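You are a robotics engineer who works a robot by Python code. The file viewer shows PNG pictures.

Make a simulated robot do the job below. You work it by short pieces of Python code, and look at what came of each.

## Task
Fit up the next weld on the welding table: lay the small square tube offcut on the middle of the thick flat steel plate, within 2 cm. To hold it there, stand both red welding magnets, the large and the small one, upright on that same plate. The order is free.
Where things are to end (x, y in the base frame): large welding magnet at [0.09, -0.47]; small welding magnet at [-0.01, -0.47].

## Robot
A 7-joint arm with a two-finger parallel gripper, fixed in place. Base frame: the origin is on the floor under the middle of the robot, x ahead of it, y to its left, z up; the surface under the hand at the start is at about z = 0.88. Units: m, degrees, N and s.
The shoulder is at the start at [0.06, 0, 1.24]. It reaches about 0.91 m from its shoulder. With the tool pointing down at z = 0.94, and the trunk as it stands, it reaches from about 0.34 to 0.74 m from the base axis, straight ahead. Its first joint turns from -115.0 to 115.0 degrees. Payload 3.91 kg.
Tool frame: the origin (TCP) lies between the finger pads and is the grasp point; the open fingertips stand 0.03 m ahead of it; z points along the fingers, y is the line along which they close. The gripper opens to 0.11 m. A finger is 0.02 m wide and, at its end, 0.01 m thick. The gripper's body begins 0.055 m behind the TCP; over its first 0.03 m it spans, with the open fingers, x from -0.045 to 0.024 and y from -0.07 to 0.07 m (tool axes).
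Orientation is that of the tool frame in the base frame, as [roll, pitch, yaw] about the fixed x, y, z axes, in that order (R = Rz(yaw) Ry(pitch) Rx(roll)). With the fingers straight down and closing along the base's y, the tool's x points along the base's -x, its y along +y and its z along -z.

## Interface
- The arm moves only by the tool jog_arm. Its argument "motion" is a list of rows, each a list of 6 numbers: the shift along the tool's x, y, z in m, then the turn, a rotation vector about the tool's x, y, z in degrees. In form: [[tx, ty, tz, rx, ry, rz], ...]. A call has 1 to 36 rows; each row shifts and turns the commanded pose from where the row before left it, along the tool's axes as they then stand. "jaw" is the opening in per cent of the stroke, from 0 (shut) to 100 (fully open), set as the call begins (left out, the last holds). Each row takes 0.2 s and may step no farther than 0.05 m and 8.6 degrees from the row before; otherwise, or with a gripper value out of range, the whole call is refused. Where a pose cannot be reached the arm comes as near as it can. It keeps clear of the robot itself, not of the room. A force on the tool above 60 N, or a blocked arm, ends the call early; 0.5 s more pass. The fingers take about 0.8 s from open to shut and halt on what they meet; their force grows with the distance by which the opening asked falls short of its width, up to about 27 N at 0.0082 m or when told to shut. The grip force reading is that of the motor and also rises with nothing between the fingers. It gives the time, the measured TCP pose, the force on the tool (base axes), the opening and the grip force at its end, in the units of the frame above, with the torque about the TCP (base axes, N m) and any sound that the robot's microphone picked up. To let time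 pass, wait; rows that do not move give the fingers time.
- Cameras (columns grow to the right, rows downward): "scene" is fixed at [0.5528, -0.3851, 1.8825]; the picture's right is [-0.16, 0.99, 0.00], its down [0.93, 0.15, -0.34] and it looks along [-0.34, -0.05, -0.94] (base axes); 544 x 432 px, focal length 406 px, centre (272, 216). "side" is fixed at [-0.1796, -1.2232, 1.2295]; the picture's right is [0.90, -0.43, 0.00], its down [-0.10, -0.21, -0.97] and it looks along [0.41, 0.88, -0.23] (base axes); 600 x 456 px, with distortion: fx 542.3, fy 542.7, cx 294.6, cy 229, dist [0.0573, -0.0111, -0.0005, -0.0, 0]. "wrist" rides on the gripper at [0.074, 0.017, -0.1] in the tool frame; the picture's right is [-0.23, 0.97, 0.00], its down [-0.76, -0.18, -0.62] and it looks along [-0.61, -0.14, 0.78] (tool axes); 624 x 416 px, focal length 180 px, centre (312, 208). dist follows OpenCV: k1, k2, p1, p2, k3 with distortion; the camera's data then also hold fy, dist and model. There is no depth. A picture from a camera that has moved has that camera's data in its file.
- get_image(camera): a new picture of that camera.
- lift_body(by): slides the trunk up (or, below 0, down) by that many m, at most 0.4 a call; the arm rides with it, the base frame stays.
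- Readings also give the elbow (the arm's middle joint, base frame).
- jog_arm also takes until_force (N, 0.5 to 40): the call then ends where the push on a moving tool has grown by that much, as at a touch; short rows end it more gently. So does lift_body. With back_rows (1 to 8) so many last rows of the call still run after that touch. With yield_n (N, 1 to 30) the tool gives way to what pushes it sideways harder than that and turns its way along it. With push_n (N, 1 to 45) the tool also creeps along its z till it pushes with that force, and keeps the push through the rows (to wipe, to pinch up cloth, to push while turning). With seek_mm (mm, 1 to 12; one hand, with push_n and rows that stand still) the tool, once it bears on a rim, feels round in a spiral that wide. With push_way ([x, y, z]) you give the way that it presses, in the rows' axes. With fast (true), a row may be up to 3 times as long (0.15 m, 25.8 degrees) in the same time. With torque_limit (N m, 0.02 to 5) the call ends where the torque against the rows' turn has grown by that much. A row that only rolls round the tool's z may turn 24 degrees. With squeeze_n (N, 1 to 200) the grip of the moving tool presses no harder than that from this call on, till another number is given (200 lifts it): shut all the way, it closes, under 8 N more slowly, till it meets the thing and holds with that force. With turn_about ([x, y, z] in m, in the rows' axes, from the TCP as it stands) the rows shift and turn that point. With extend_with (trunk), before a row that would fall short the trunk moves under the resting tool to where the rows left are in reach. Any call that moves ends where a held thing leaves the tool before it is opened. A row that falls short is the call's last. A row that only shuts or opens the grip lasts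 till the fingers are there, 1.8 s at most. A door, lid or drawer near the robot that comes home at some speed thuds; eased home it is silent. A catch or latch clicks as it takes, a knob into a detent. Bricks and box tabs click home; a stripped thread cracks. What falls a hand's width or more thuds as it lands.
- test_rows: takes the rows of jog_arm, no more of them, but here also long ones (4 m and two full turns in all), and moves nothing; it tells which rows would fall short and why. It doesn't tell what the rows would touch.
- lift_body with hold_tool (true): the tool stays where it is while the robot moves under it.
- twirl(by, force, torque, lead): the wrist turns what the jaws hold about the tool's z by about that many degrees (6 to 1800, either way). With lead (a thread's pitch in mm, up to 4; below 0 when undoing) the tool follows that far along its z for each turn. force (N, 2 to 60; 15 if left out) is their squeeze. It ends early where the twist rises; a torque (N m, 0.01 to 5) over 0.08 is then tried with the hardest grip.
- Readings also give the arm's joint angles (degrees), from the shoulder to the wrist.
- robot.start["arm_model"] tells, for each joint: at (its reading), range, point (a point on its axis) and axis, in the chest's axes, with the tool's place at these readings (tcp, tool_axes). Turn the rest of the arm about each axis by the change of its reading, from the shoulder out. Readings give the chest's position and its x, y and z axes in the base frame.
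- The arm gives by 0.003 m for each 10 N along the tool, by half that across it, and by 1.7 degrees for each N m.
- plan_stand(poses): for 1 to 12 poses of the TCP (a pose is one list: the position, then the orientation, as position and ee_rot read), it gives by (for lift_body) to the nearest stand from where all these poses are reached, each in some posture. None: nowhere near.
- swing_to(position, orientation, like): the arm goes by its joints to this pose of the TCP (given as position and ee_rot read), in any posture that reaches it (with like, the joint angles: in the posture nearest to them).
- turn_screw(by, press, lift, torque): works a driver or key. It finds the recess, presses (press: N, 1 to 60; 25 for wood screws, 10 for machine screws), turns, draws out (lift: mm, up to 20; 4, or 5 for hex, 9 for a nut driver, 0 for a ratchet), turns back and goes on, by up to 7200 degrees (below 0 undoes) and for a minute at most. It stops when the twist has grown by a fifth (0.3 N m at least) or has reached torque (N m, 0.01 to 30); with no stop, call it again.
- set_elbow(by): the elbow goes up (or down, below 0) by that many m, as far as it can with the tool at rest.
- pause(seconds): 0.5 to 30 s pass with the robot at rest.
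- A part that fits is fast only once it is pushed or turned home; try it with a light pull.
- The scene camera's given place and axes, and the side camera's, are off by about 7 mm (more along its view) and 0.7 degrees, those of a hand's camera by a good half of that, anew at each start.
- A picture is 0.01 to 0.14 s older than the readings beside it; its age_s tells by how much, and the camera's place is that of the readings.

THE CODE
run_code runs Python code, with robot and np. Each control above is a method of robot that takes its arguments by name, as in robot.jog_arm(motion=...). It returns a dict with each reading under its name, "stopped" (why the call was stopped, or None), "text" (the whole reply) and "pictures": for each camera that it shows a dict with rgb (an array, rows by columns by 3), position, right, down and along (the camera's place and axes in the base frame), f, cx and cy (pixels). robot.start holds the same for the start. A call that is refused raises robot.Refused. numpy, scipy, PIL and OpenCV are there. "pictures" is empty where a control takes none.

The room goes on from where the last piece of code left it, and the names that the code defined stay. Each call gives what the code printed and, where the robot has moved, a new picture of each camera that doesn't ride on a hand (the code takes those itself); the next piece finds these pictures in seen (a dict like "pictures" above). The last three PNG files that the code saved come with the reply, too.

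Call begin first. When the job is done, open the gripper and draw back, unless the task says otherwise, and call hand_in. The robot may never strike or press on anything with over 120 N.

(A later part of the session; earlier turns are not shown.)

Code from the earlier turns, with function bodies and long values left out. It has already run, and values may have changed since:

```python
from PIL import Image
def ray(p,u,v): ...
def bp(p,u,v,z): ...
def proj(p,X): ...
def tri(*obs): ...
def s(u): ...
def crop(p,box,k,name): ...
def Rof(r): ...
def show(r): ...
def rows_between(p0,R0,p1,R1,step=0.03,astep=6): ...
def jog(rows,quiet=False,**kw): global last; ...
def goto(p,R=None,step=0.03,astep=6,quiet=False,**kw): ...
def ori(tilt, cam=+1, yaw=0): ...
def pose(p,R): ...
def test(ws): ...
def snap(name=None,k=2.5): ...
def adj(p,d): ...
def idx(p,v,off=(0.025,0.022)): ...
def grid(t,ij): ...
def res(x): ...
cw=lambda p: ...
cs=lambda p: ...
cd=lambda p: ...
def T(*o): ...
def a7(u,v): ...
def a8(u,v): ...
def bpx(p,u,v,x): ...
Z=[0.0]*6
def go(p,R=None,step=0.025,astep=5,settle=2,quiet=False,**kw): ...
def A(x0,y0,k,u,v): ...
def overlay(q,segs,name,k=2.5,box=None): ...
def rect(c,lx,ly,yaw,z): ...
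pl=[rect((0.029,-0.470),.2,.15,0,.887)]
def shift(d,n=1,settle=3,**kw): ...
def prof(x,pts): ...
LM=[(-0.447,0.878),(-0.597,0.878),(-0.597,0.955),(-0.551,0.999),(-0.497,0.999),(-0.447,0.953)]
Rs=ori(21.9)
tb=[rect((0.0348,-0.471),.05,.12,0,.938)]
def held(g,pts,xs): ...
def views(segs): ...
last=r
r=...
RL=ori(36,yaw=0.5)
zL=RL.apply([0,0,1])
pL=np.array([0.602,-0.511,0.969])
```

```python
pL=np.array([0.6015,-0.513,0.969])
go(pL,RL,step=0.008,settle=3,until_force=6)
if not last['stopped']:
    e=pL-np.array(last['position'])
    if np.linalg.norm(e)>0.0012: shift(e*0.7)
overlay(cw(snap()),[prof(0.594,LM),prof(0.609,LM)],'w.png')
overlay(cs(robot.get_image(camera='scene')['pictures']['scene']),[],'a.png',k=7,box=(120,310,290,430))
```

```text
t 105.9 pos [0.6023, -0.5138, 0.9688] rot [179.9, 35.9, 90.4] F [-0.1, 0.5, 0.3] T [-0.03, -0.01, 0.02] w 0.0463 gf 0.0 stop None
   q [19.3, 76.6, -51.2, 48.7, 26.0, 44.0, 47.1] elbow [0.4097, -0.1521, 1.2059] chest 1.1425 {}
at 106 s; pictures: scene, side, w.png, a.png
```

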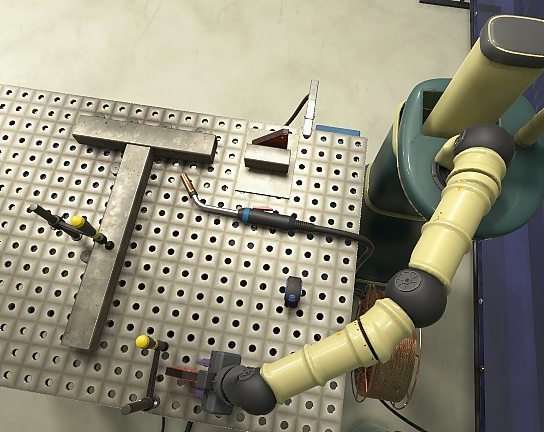

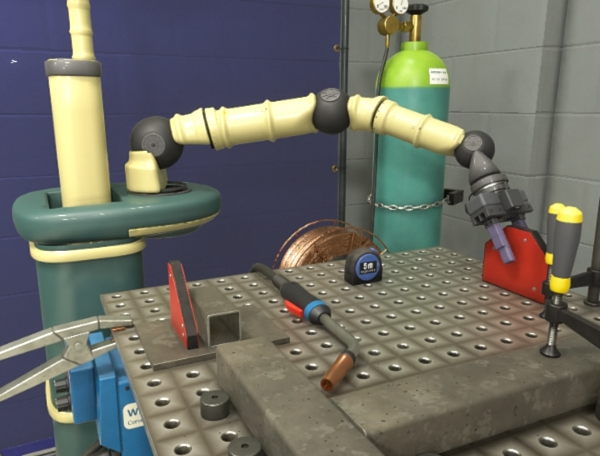

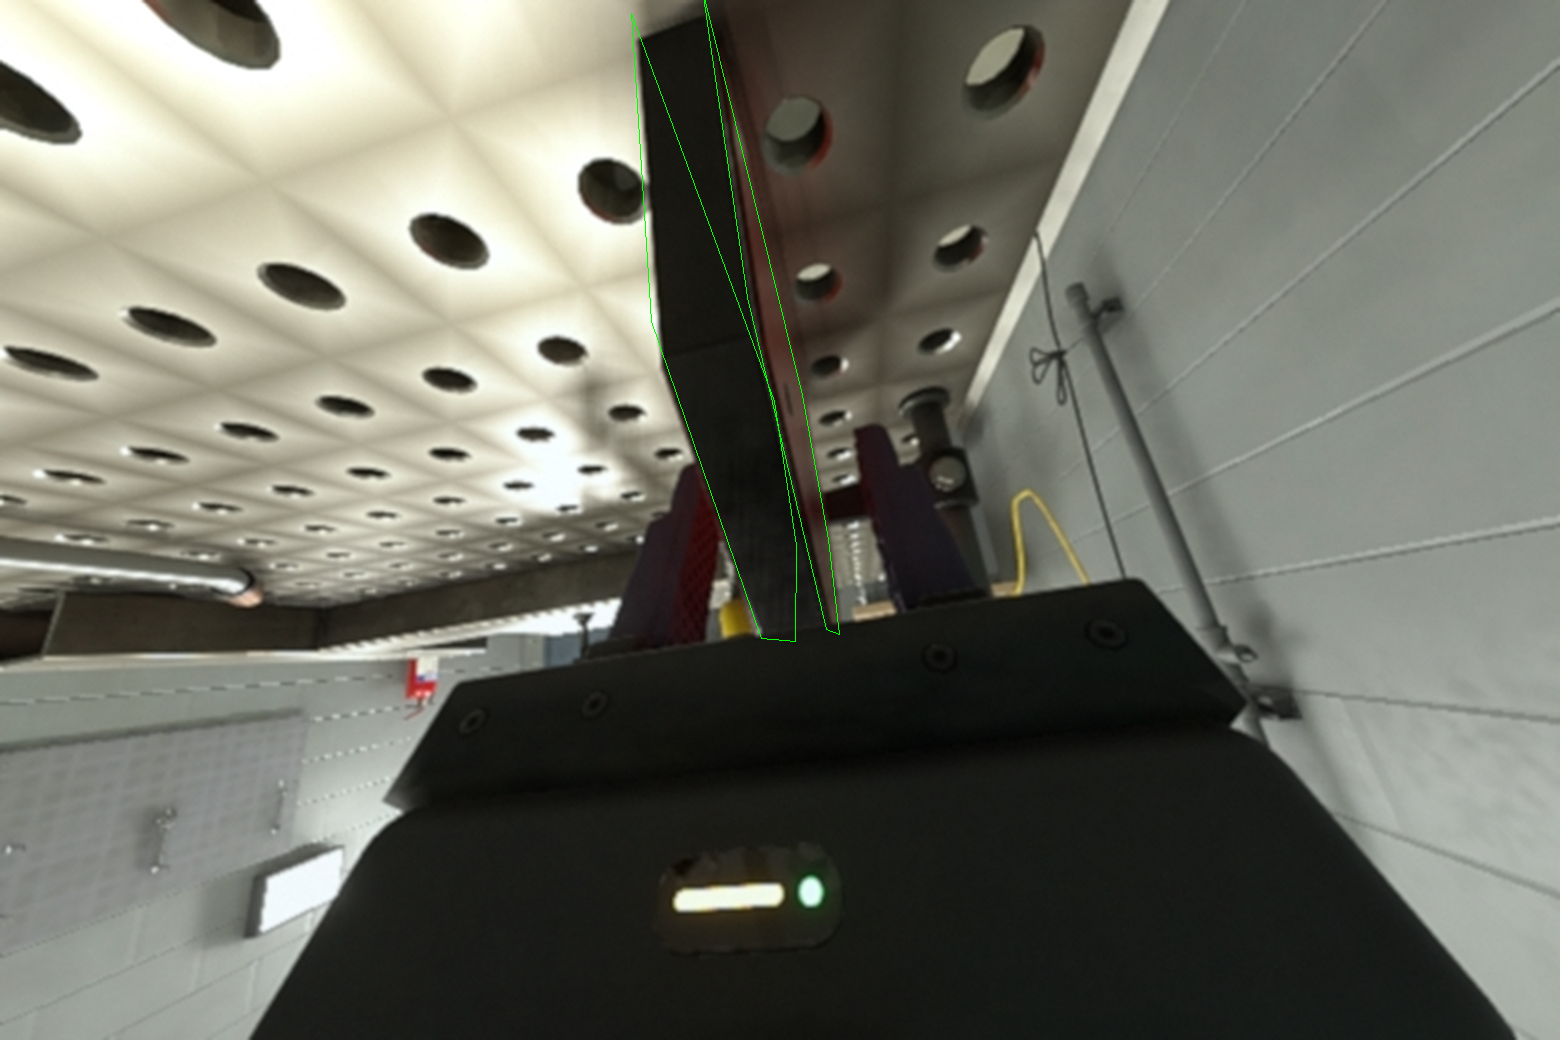

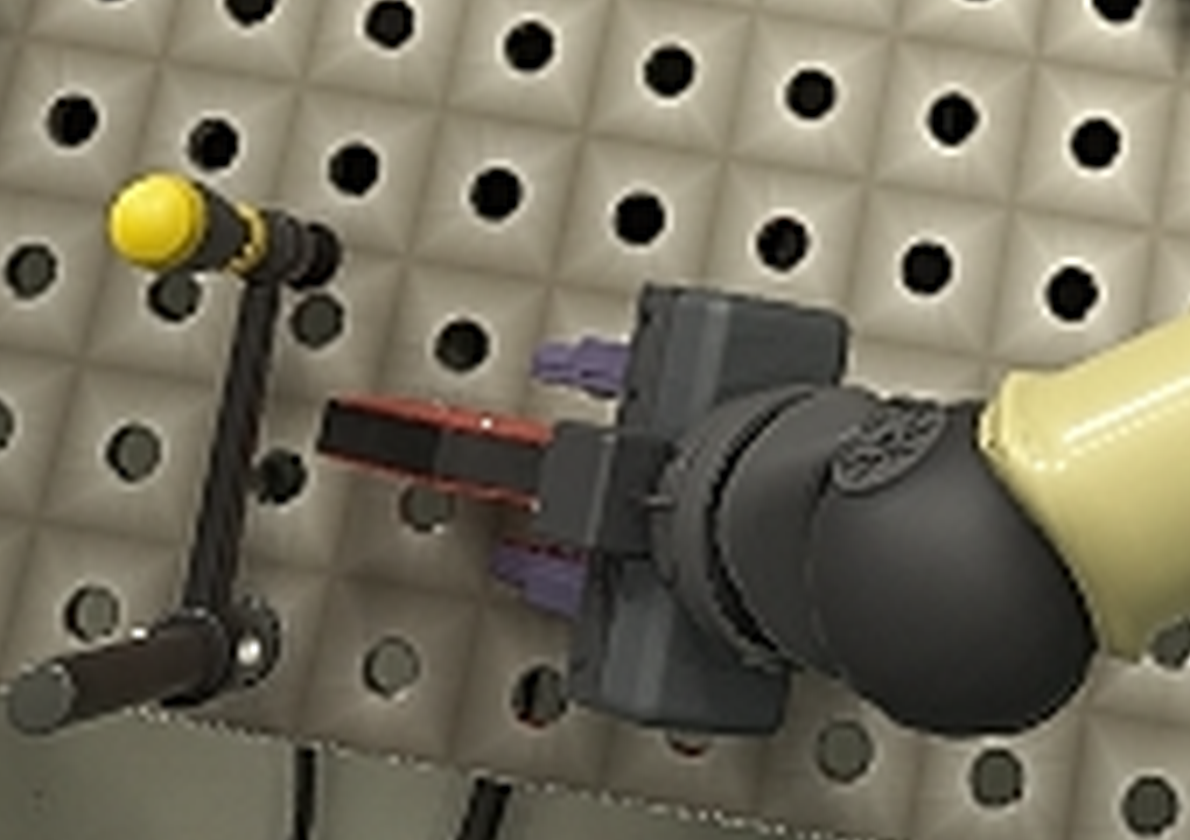

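```python
jog([Z]*6,jaw=0); print(last['mean force'])
gL=dict(last); L0=snap()
for i in range(5):
    r=shift([0,0.0005,0.003],settle=3); print(r.get('mean force'))
    if r['stopped'] or r['ft_force'][2]<-22: break
L1=snap()
Image.fromarray(np.vstack([L0['rgb'],L1['rgb']])).resize((1248,1664),Image.LANCZOS).save('w.png')
```

```text
t 107.7 pos [0.6034, -0.5135, 0.9682] rot [-180.0, 35.9, 90.0] F [2.3, -0.2, 0.9] T [-0.23, -0.11, -0.11] w 0.0156 gf 26.6 stop None
   q [19.3, 76.7, -51.4, 48.3, 25.9, 44.5, 47.6] elbow [0.4133, -0.156, 1.2105] chest 1.1412 {}
[2.02, -0.28, 0.77]
t 108.6 pos [0.6034, -0.5135, 0.9682] rot [-180.0, 35.9, 90.0] F [1.2, 2.1, -5.0] T [0.03, 0.38, -0.59] w 0.0156 gf 27.4 stop None
   q [19.3, 76.7, -51.4, 48.4, 25.9, 44.4, 47.5] elbow [0.4114, -0.1543, 1.2065] chest 1.1411 {}
[0.27, 1.36, -5.77]
t 109.5 pos [0.6034, -0.5135, 0.9682] rot [180.0, 35.8, 90.1] F [-0.4, 2.2, -14.1] T [0.26, 0.1, -0.28] w 0.0156 gf 26.9 stop None
   q [19.2, 76.5, -51.3, 48.8, 25.9, 44.3, 47.5] elbow [0.409, -0.1542, 1.2093] chest 1.1407 {}
[-1.08, 1.58, -14.13]
t 110.8 pos [0.6034, -0.5121, 0.9768] rot [180.0, 35.7, 90.5] F [-0.3, 0.5, -5.9] T [0.04, -0.02, 0.02] w 0.0156 gf 26.8 stop None
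   q [19.1, 75.6, -51.2, 49.2, 25.7, 44.5, 46.7] elbow [0.4117, -0.1559, 1.2127] chest 1.1407 {}
[-1.09, 0.47, -10.58]
t 111.6 pos [0.6042, -0.5119, 0.9795] rot [180.0, 35.7, 90.5] F [0.1, 0.2, -6.8] T [0.07, 0.01, 0.01] w 0.0156 gf 27.0 stop None
   q [18.9, 75.3, -51.2, 49.4, 25.7, 44.7, 46.7] elbow [0.4135, -0.1491, 1.2155] chest 1.1407 {}
[-0.34, 0.41, -6.16]
t 112.5 pos [0.6039, -0.5106, 0.9835] rot [180.0, 35.7, 90.5] F [0.1, 0.3, -6.0] T [0.04, -0.02, -0.01] w 0.0156 gf 26.9 stop None
   q [19.1, 75.2, -51.3, 48.9, 25.6, 45.1, 46.7] elbow [0.41, -0.1537, 1.2189] chest 1.1407 {}
[-0.17, -0.37, -6.09]
at 113 s; pictures: scene, side, w.png
```

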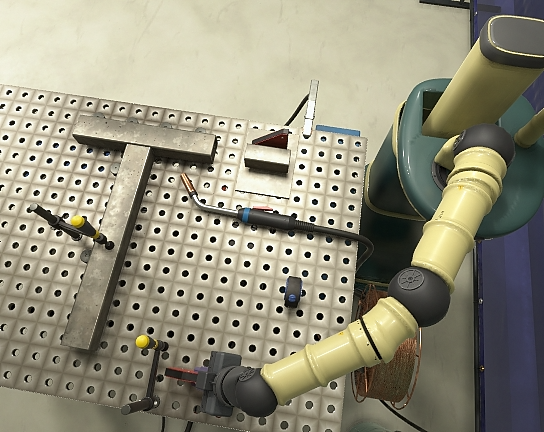

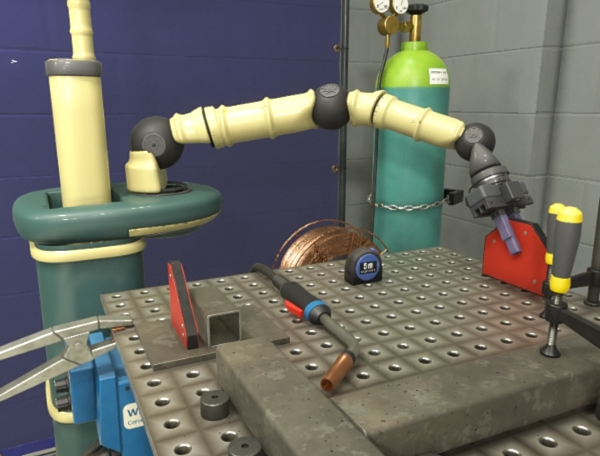

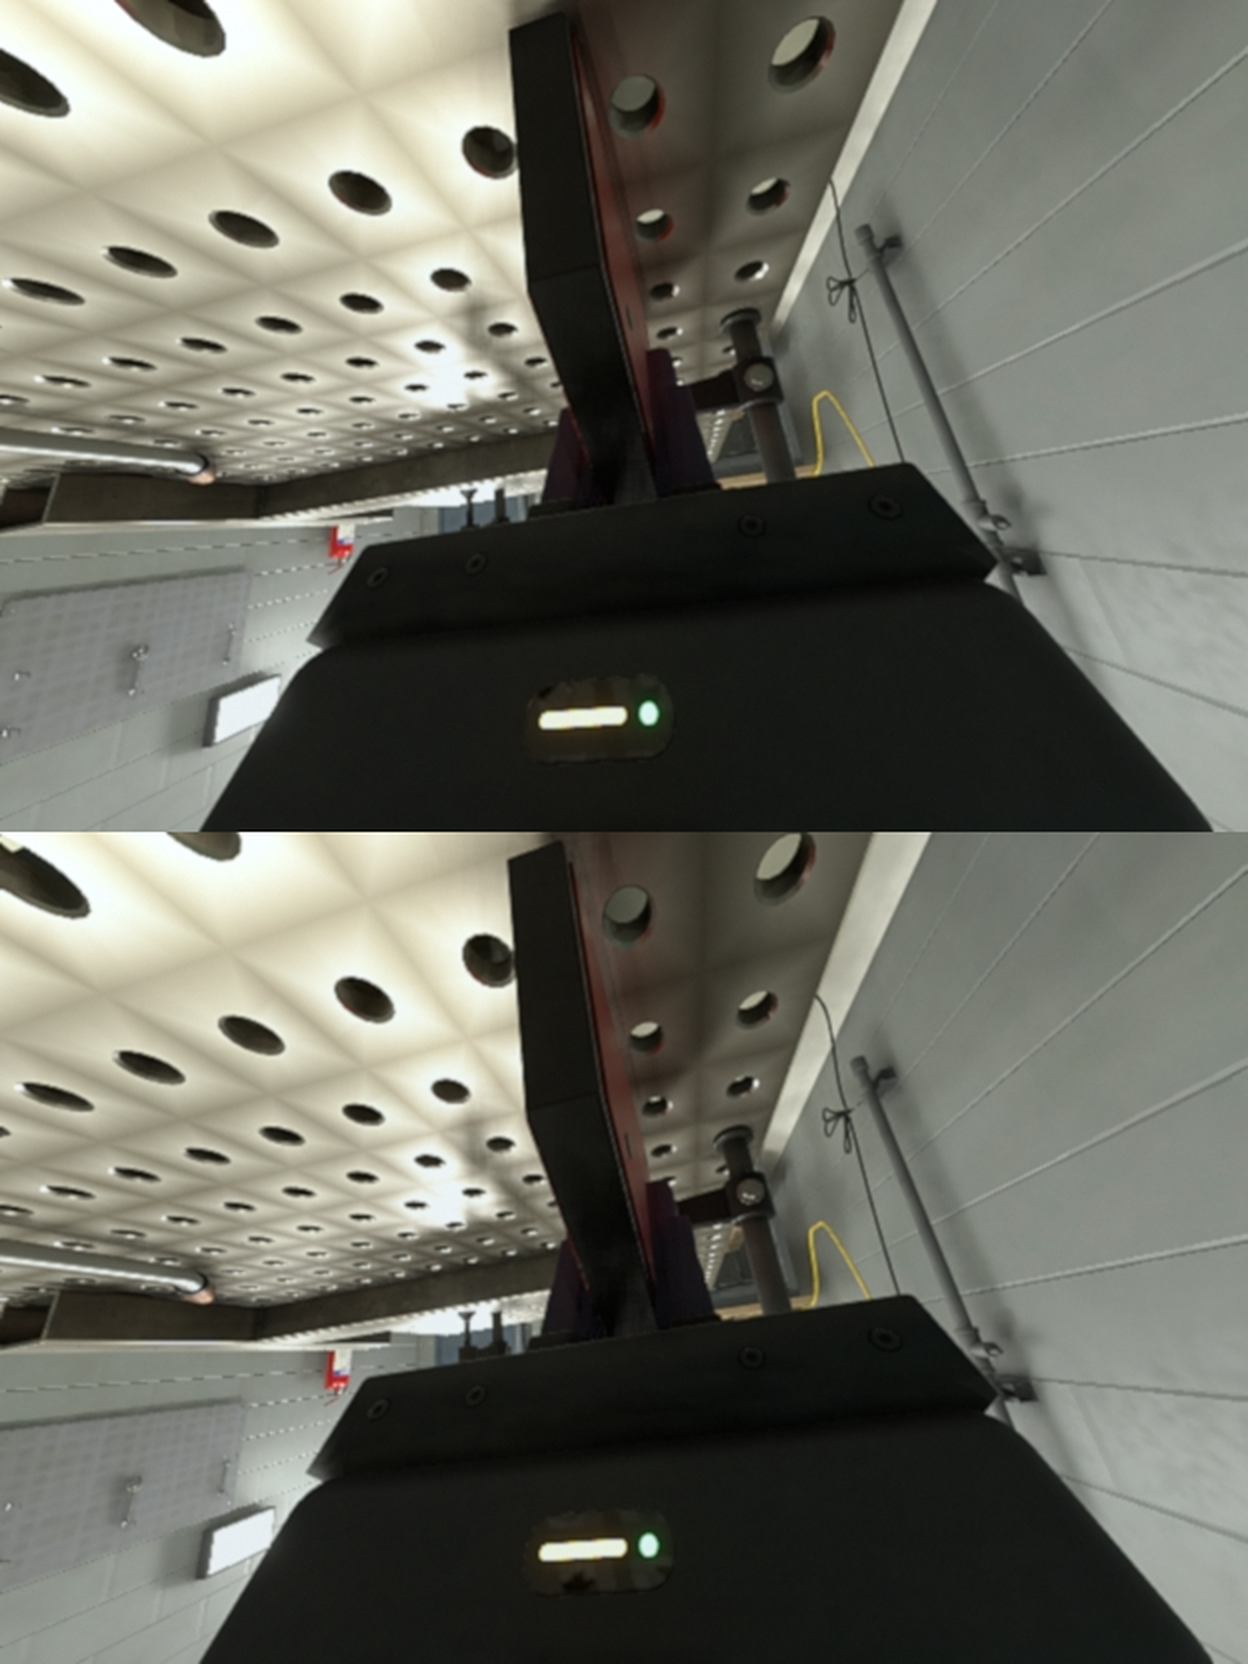

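```python
RL=ori(35.9,yaw=0)
go([0.595,-0.45,1.06],RL,step=0.012,settle=0,quiet=True)
go([0.54,-0.44,1.09],RL,step=0.015,settle=0,quiet=True)
go([0.09,-0.46,1.09],RL,step=0.018,settle=2)
go([0.09,-0.46,1.045],RL,step=0.01,settle=3)
views(pl+tb+held(gL,LM,(0.5952,0.6108)))
```

```text
t 121.8 pos [0.0891, -0.4624, 1.0868] rot [-180.0, 35.6, 90.1] F [1.6, 0.1, -5.7] T [0.05, -0.02, 0.0] w 0.0156 gf 27.0 stop None
   q [77.1, 17.2, -9.3, 131.7, 0.9, -4.2, 3.9] elbow [0.0896, -0.1482, 1.5031] chest 1.1394 {}
t 123.4 pos [0.0912, -0.4577, 1.0444] rot [180.0, 35.9, 90.1] F [0.2, 0.5, -6.2] T [0.04, 0.01, 0.0] w 0.0156 gf 26.8 stop None
   q [78.1, 22.7, -8.0, 134.9, 0.8, -13.3, 4.8] elbow [0.0928, -0.1822, 1.4859] chest 1.1394 {}
at 123 s; pictures: scene, side, w.png, a.png, b.png
```

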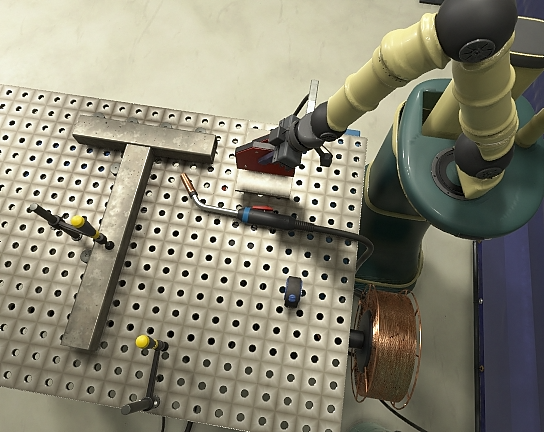

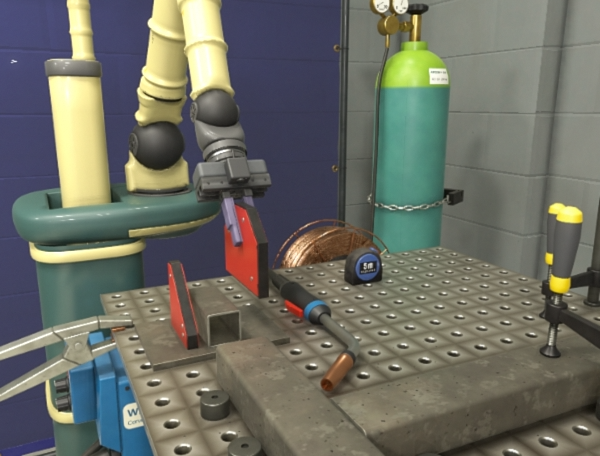

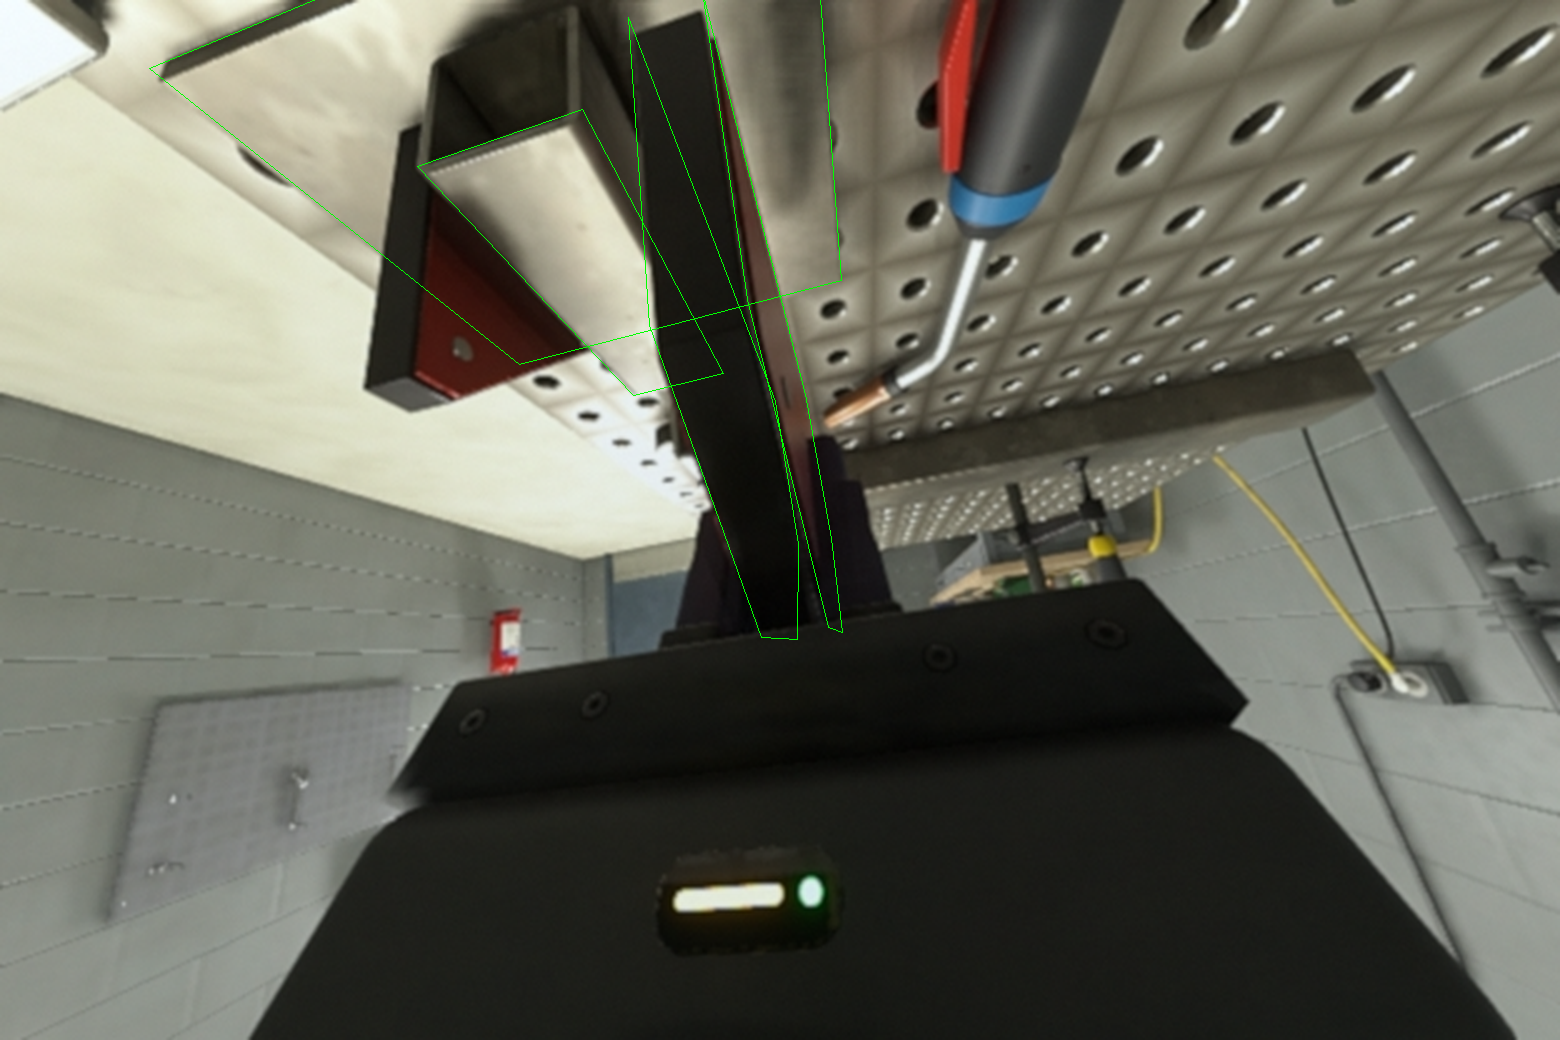

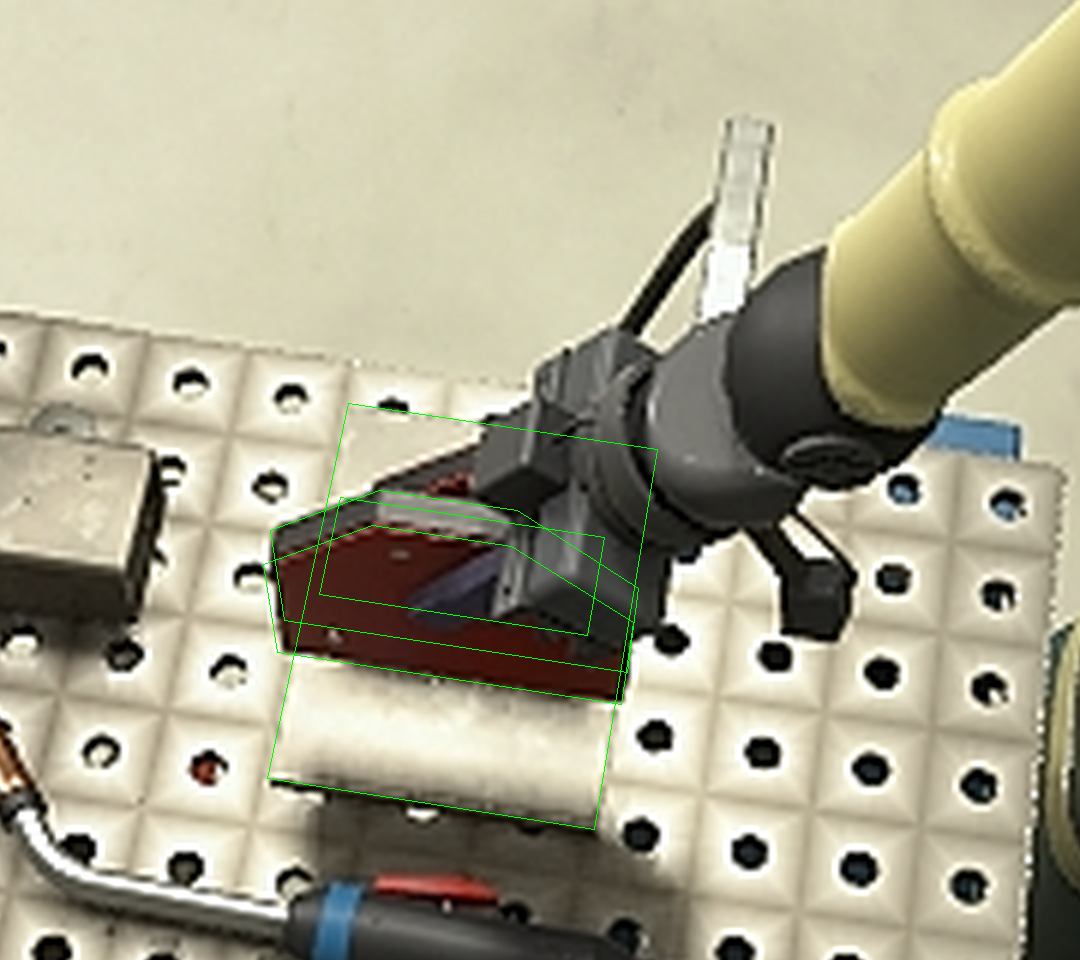

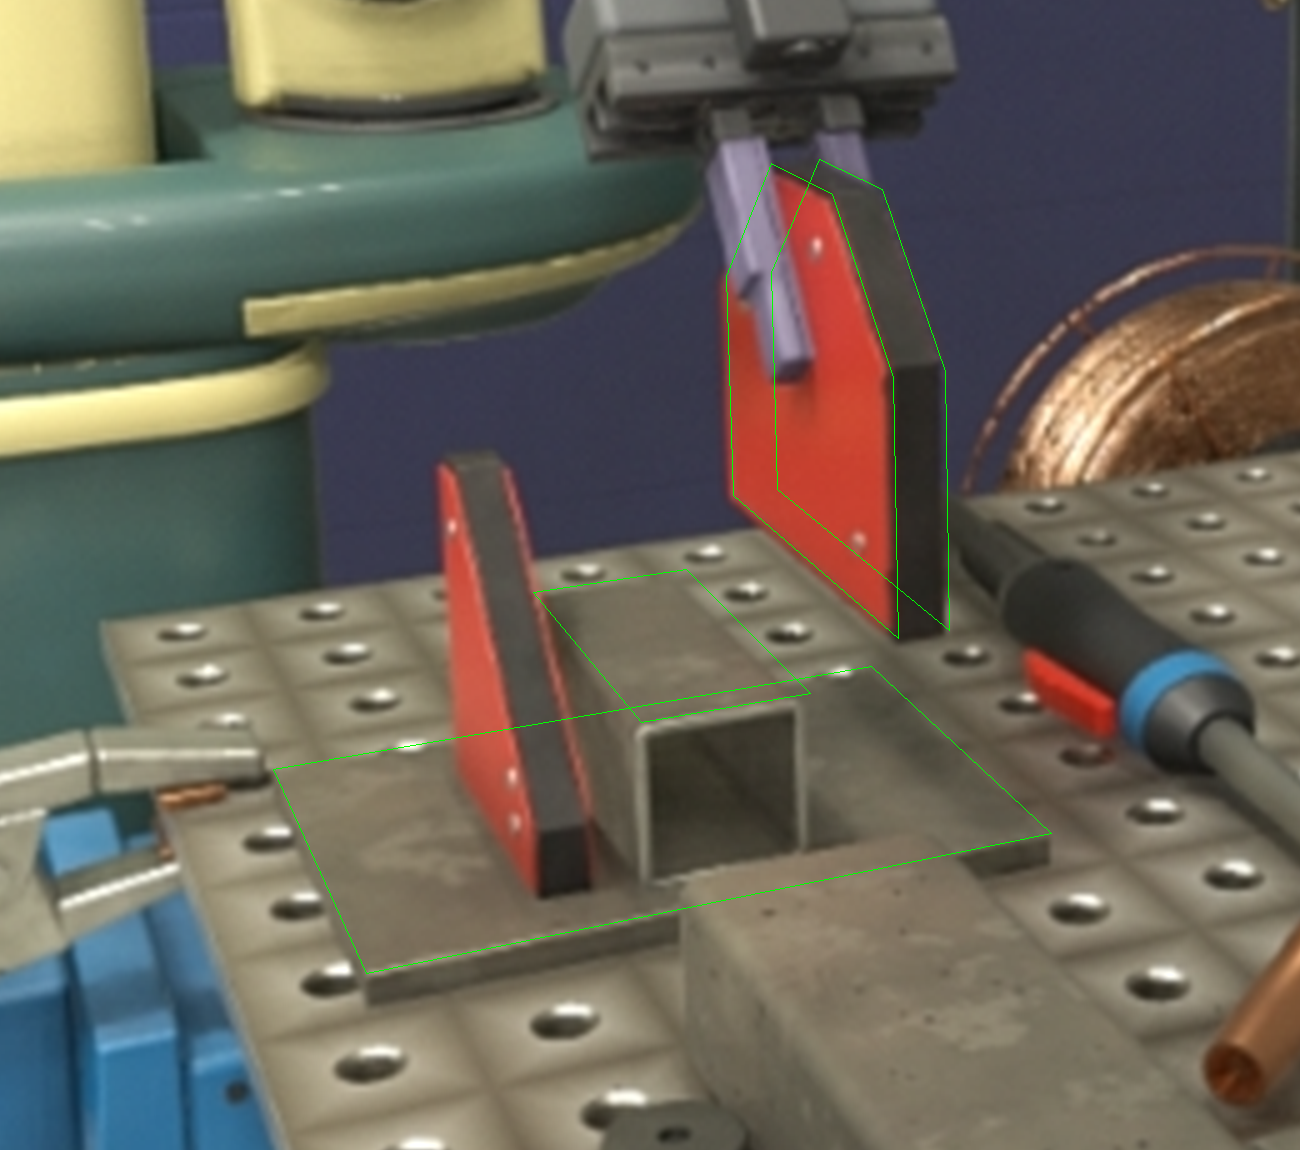

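```python
go([0.0895,-0.4615,1.005],RL,step=0.005,settle=3)
if not last['stopped']:
    go([0.0895,-0.4615,0.987],RL,step=0.004,settle=3,until_force=5)
if not last['stopped']:
    e=np.array([0.0895,-0.4615,0.985])-last['position']; shift(e*0.7)
    r=shift([0,0,-0.014],n=7,settle=0,until_force=4)
r=robot.pause(seconds=0.6); last=r; show(r)
for i in range(5):
    if last.get('mean force',last['ft_force'])[2]>-0.7: break
    r=shift([0,0,-0.001],settle=4); print(r['mean force'])
views(pl+tb+held(gL,LM,(0.5952,0.6108)))
```

```text
t 125.7 pos [0.0892, -0.4598, 1.0056] rot [180.0, 35.9, 90.1] F [0.2, 0.1, -6.6] T [0.07, 0.0, 0.01] w 0.0156 gf 26.5 stop None
   q [79.5, 29.1, -6.8, 135.5, -0.1, -20.3, 5.7] elbow [0.0987, -0.2144, 1.4598] chest 1.1394 {}
t 127.5 pos [0.0904, -0.4622, 0.9871] rot [-180.0, 35.9, 89.5] F [0.0, 0.2, -5.2] T [0.03, -0.04, -0.06] w 0.0156 gf 27.2 stop None
   q [79.2, 32.4, -6.9, 135.2, 0.5, -23.1, 6.1] elbow [0.0987, -0.2368, 1.4513] chest 1.1394 {}
t 128.4 pos [0.0891, -0.4621, 0.9854] rot [-180.0, 35.9, 89.5] F [0.4, -0.1, -5.8] T [0.07, 0.04, 0.01] w 0.0156 gf 26.6 stop None
   q [79.5, 32.6, -6.8, 135.2, 0.3, -23.3, 6.2] elbow [0.0965, -0.2383, 1.4439] chest 1.1394 {}
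t 129.6 pos [0.0895, -0.4649, 0.981] rot [-180.0, 35.9, 89.5] F [-0.1, -0.4, -6.2] T [0.1, 0.0, 0.05] w 0.0156 gf 26.7 stop stopped in row 3: the force on the tool changed by as much as was asked; the commanded pose now lies on the row's line, as far along as the tool got
   q [79.5, 33.3, -6.8, 135.2, 0.3, -24.0, 6.3] elbow [0.101, -0.2418, 1.4427] chest 1.1394 {}
t 130.2 pos [0.0895, -0.4648, 0.981] rot [-180.0, 35.9, 89.5] F [0.0, 0.1, -5.9] T [0.05, 0.01, -0.02] w 0.0156 gf 26.9 stop None
   q [79.5, 33.3, -6.7, 135.2, 0.3, -24.0, 6.3] elbow [0.101, -0.2418, 1.4427] chest 1.1394 {}
t 131.2 pos [0.0896, -0.4654, 0.9806] rot [-180.0, 35.9, 89.5] F [-0.2, -0.7, -3.5] T [-0.16, 0.04, -0.02] w 0.0156 gf 26.4 stop None
   q [79.5, 33.4, -6.8, 135.1, 0.3, -24.1, 6.2] elbow [0.1022, -0.2433, 1.4453] chest 1.1394 {}
[-0.27, 0.18, -4.07]
t 132.3 pos [0.0895, -0.4647, 0.9806] rot [179.9, 35.9, 89.5] F [-0.2, -0.9, 2.8] T [0.31, 0.0, -0.04] w 0.0156 gf 27.5 stop None
   q [79.5, 33.4, -6.8, 135.2, 0.3, -24.3, 6.3] elbow [0.1022, -0.2433, 1.4453] chest 1.1411 {}
[-0.16, -0.67, 0.98]
at 132 s; pictures: scene, side, w.png, a.png, b.png
```

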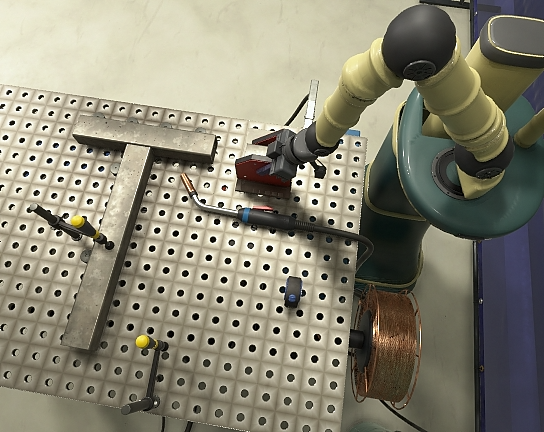

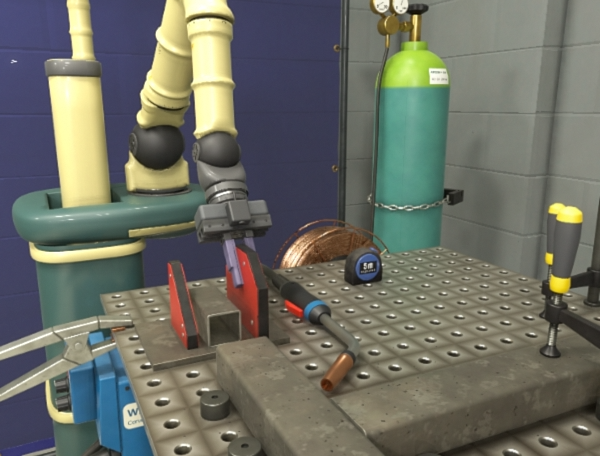

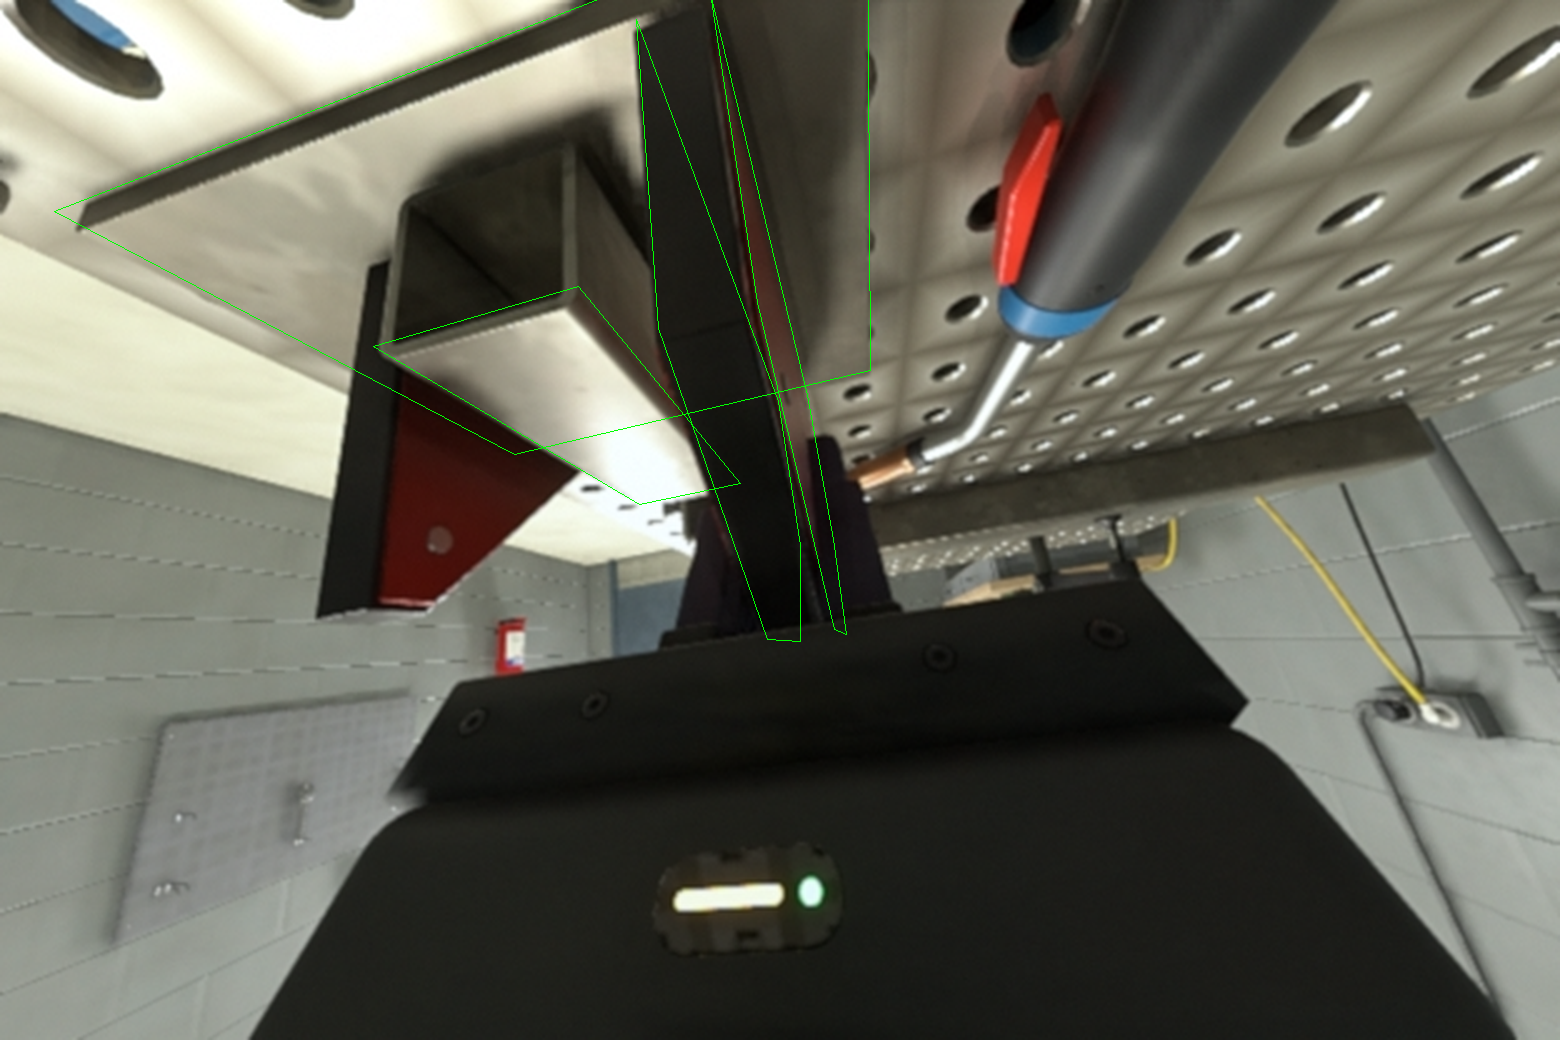

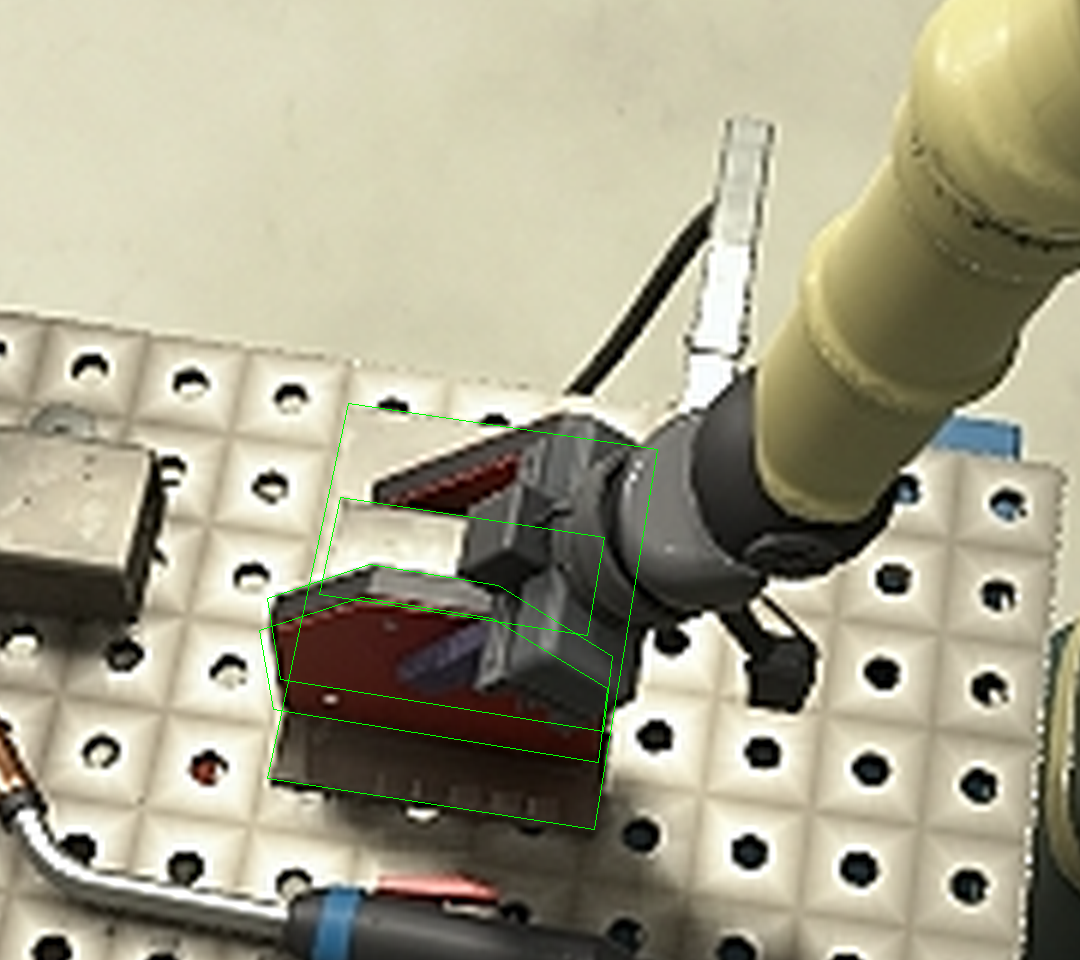

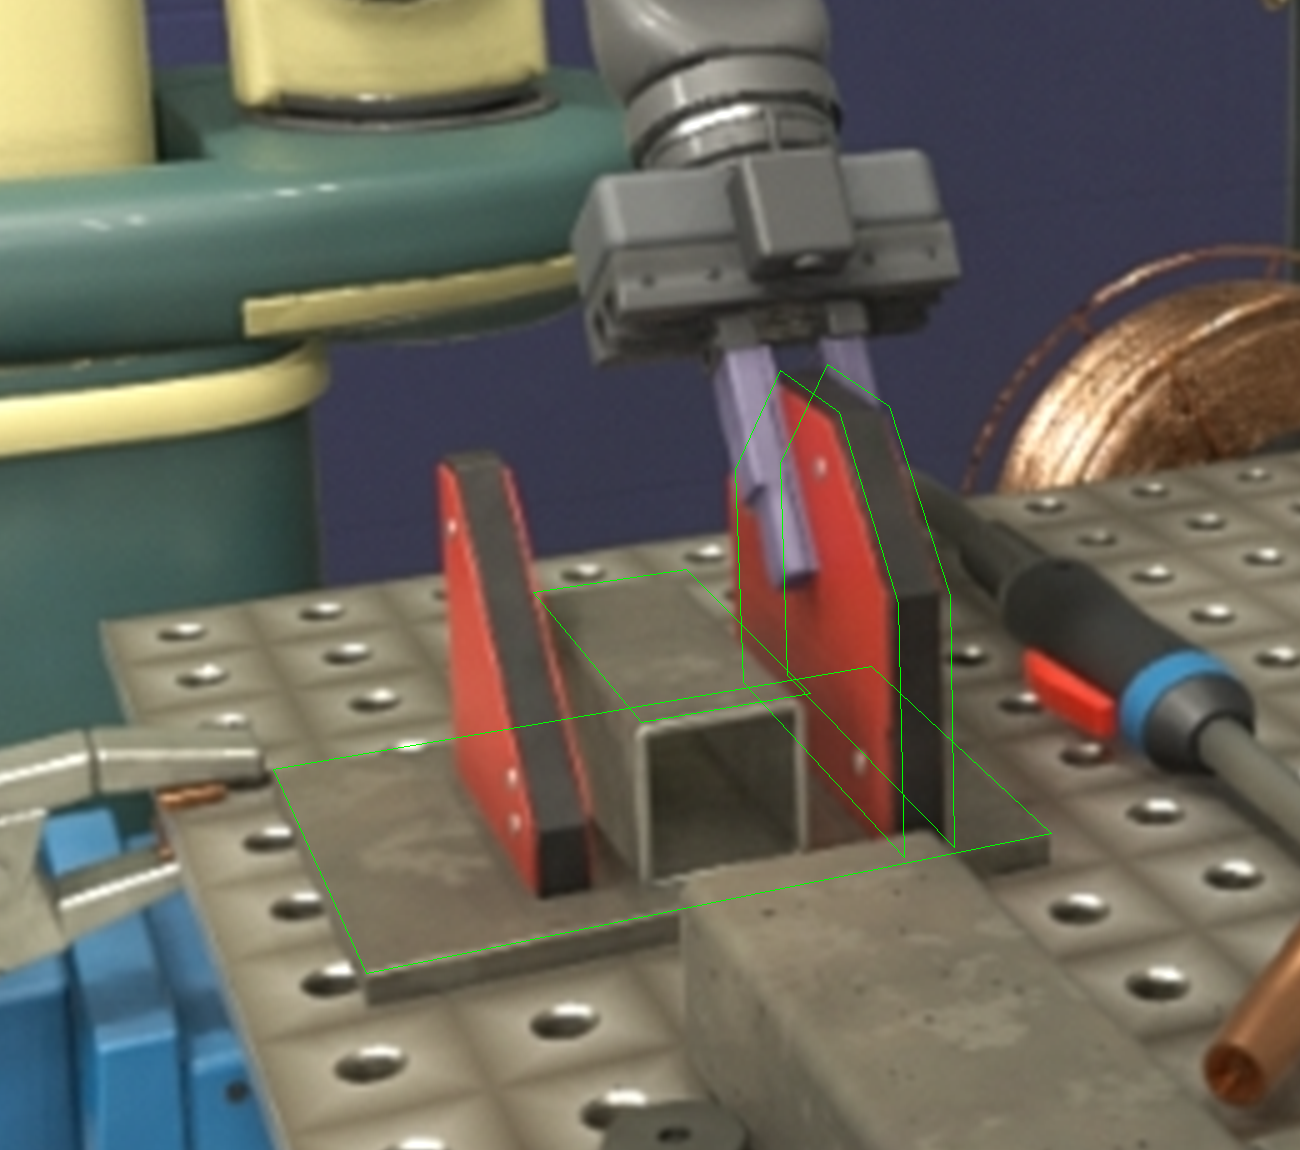

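```python
jog([Z]*6,jaw=42)
a=robot.get_image(camera='side')['pictures']['side']
shift([0,0.02,0.05],n=8,settle=0,quiet=True)
shift([0,0.01,0.07],n=6,settle=1)
go([0.04,-0.42,1.14],ori(0),step=0.015,astep=4,settle=3,jaw=100)
views([])
```

```text
t 134.3 pos [0.0888, -0.4625, 0.981] rot [179.9, 35.9, 89.5] F [0.5, 0.1, -0.4] T [0.06, -0.01, -0.01] w 0.0467 gf 0.1 stop None
   q [79.4, 33.5, -6.8, 135.1, 0.4, -24.2, 6.3] elbow [0.1022, -0.2433, 1.4453] chest 1.1411 {}
t 138.1 pos [0.0887, -0.432, 1.1005] rot [-180.0, 35.9, 89.5] F [0.7, 0.3, 0.3] T [-0.02, -0.01, 0.0] w 0.0467 gf 0.1 stop None
   q [71.5, 12.4, -14.6, 136.3, 3.4, -4.1, 2.3] elbow [0.0919, -0.1163, 1.5127] chest 1.1411 {}
t 140.5 pos [0.0387, -0.4212, 1.1392] rot [179.9, 0.3, 90.0] F [0.1, 0.8, -0.1] T [-0.01, -0.02, -0.02] w 0.1094 gf 0.0 stop None
   q [85.2, 17.0, -9.5, 110.1, 3.6, 52.8, -6.4] elbow [0.0645, -0.1527, 1.4987] chest 1.1411 {}
at 141 s; pictures: scene, side, w.png, a.png, b.png
```

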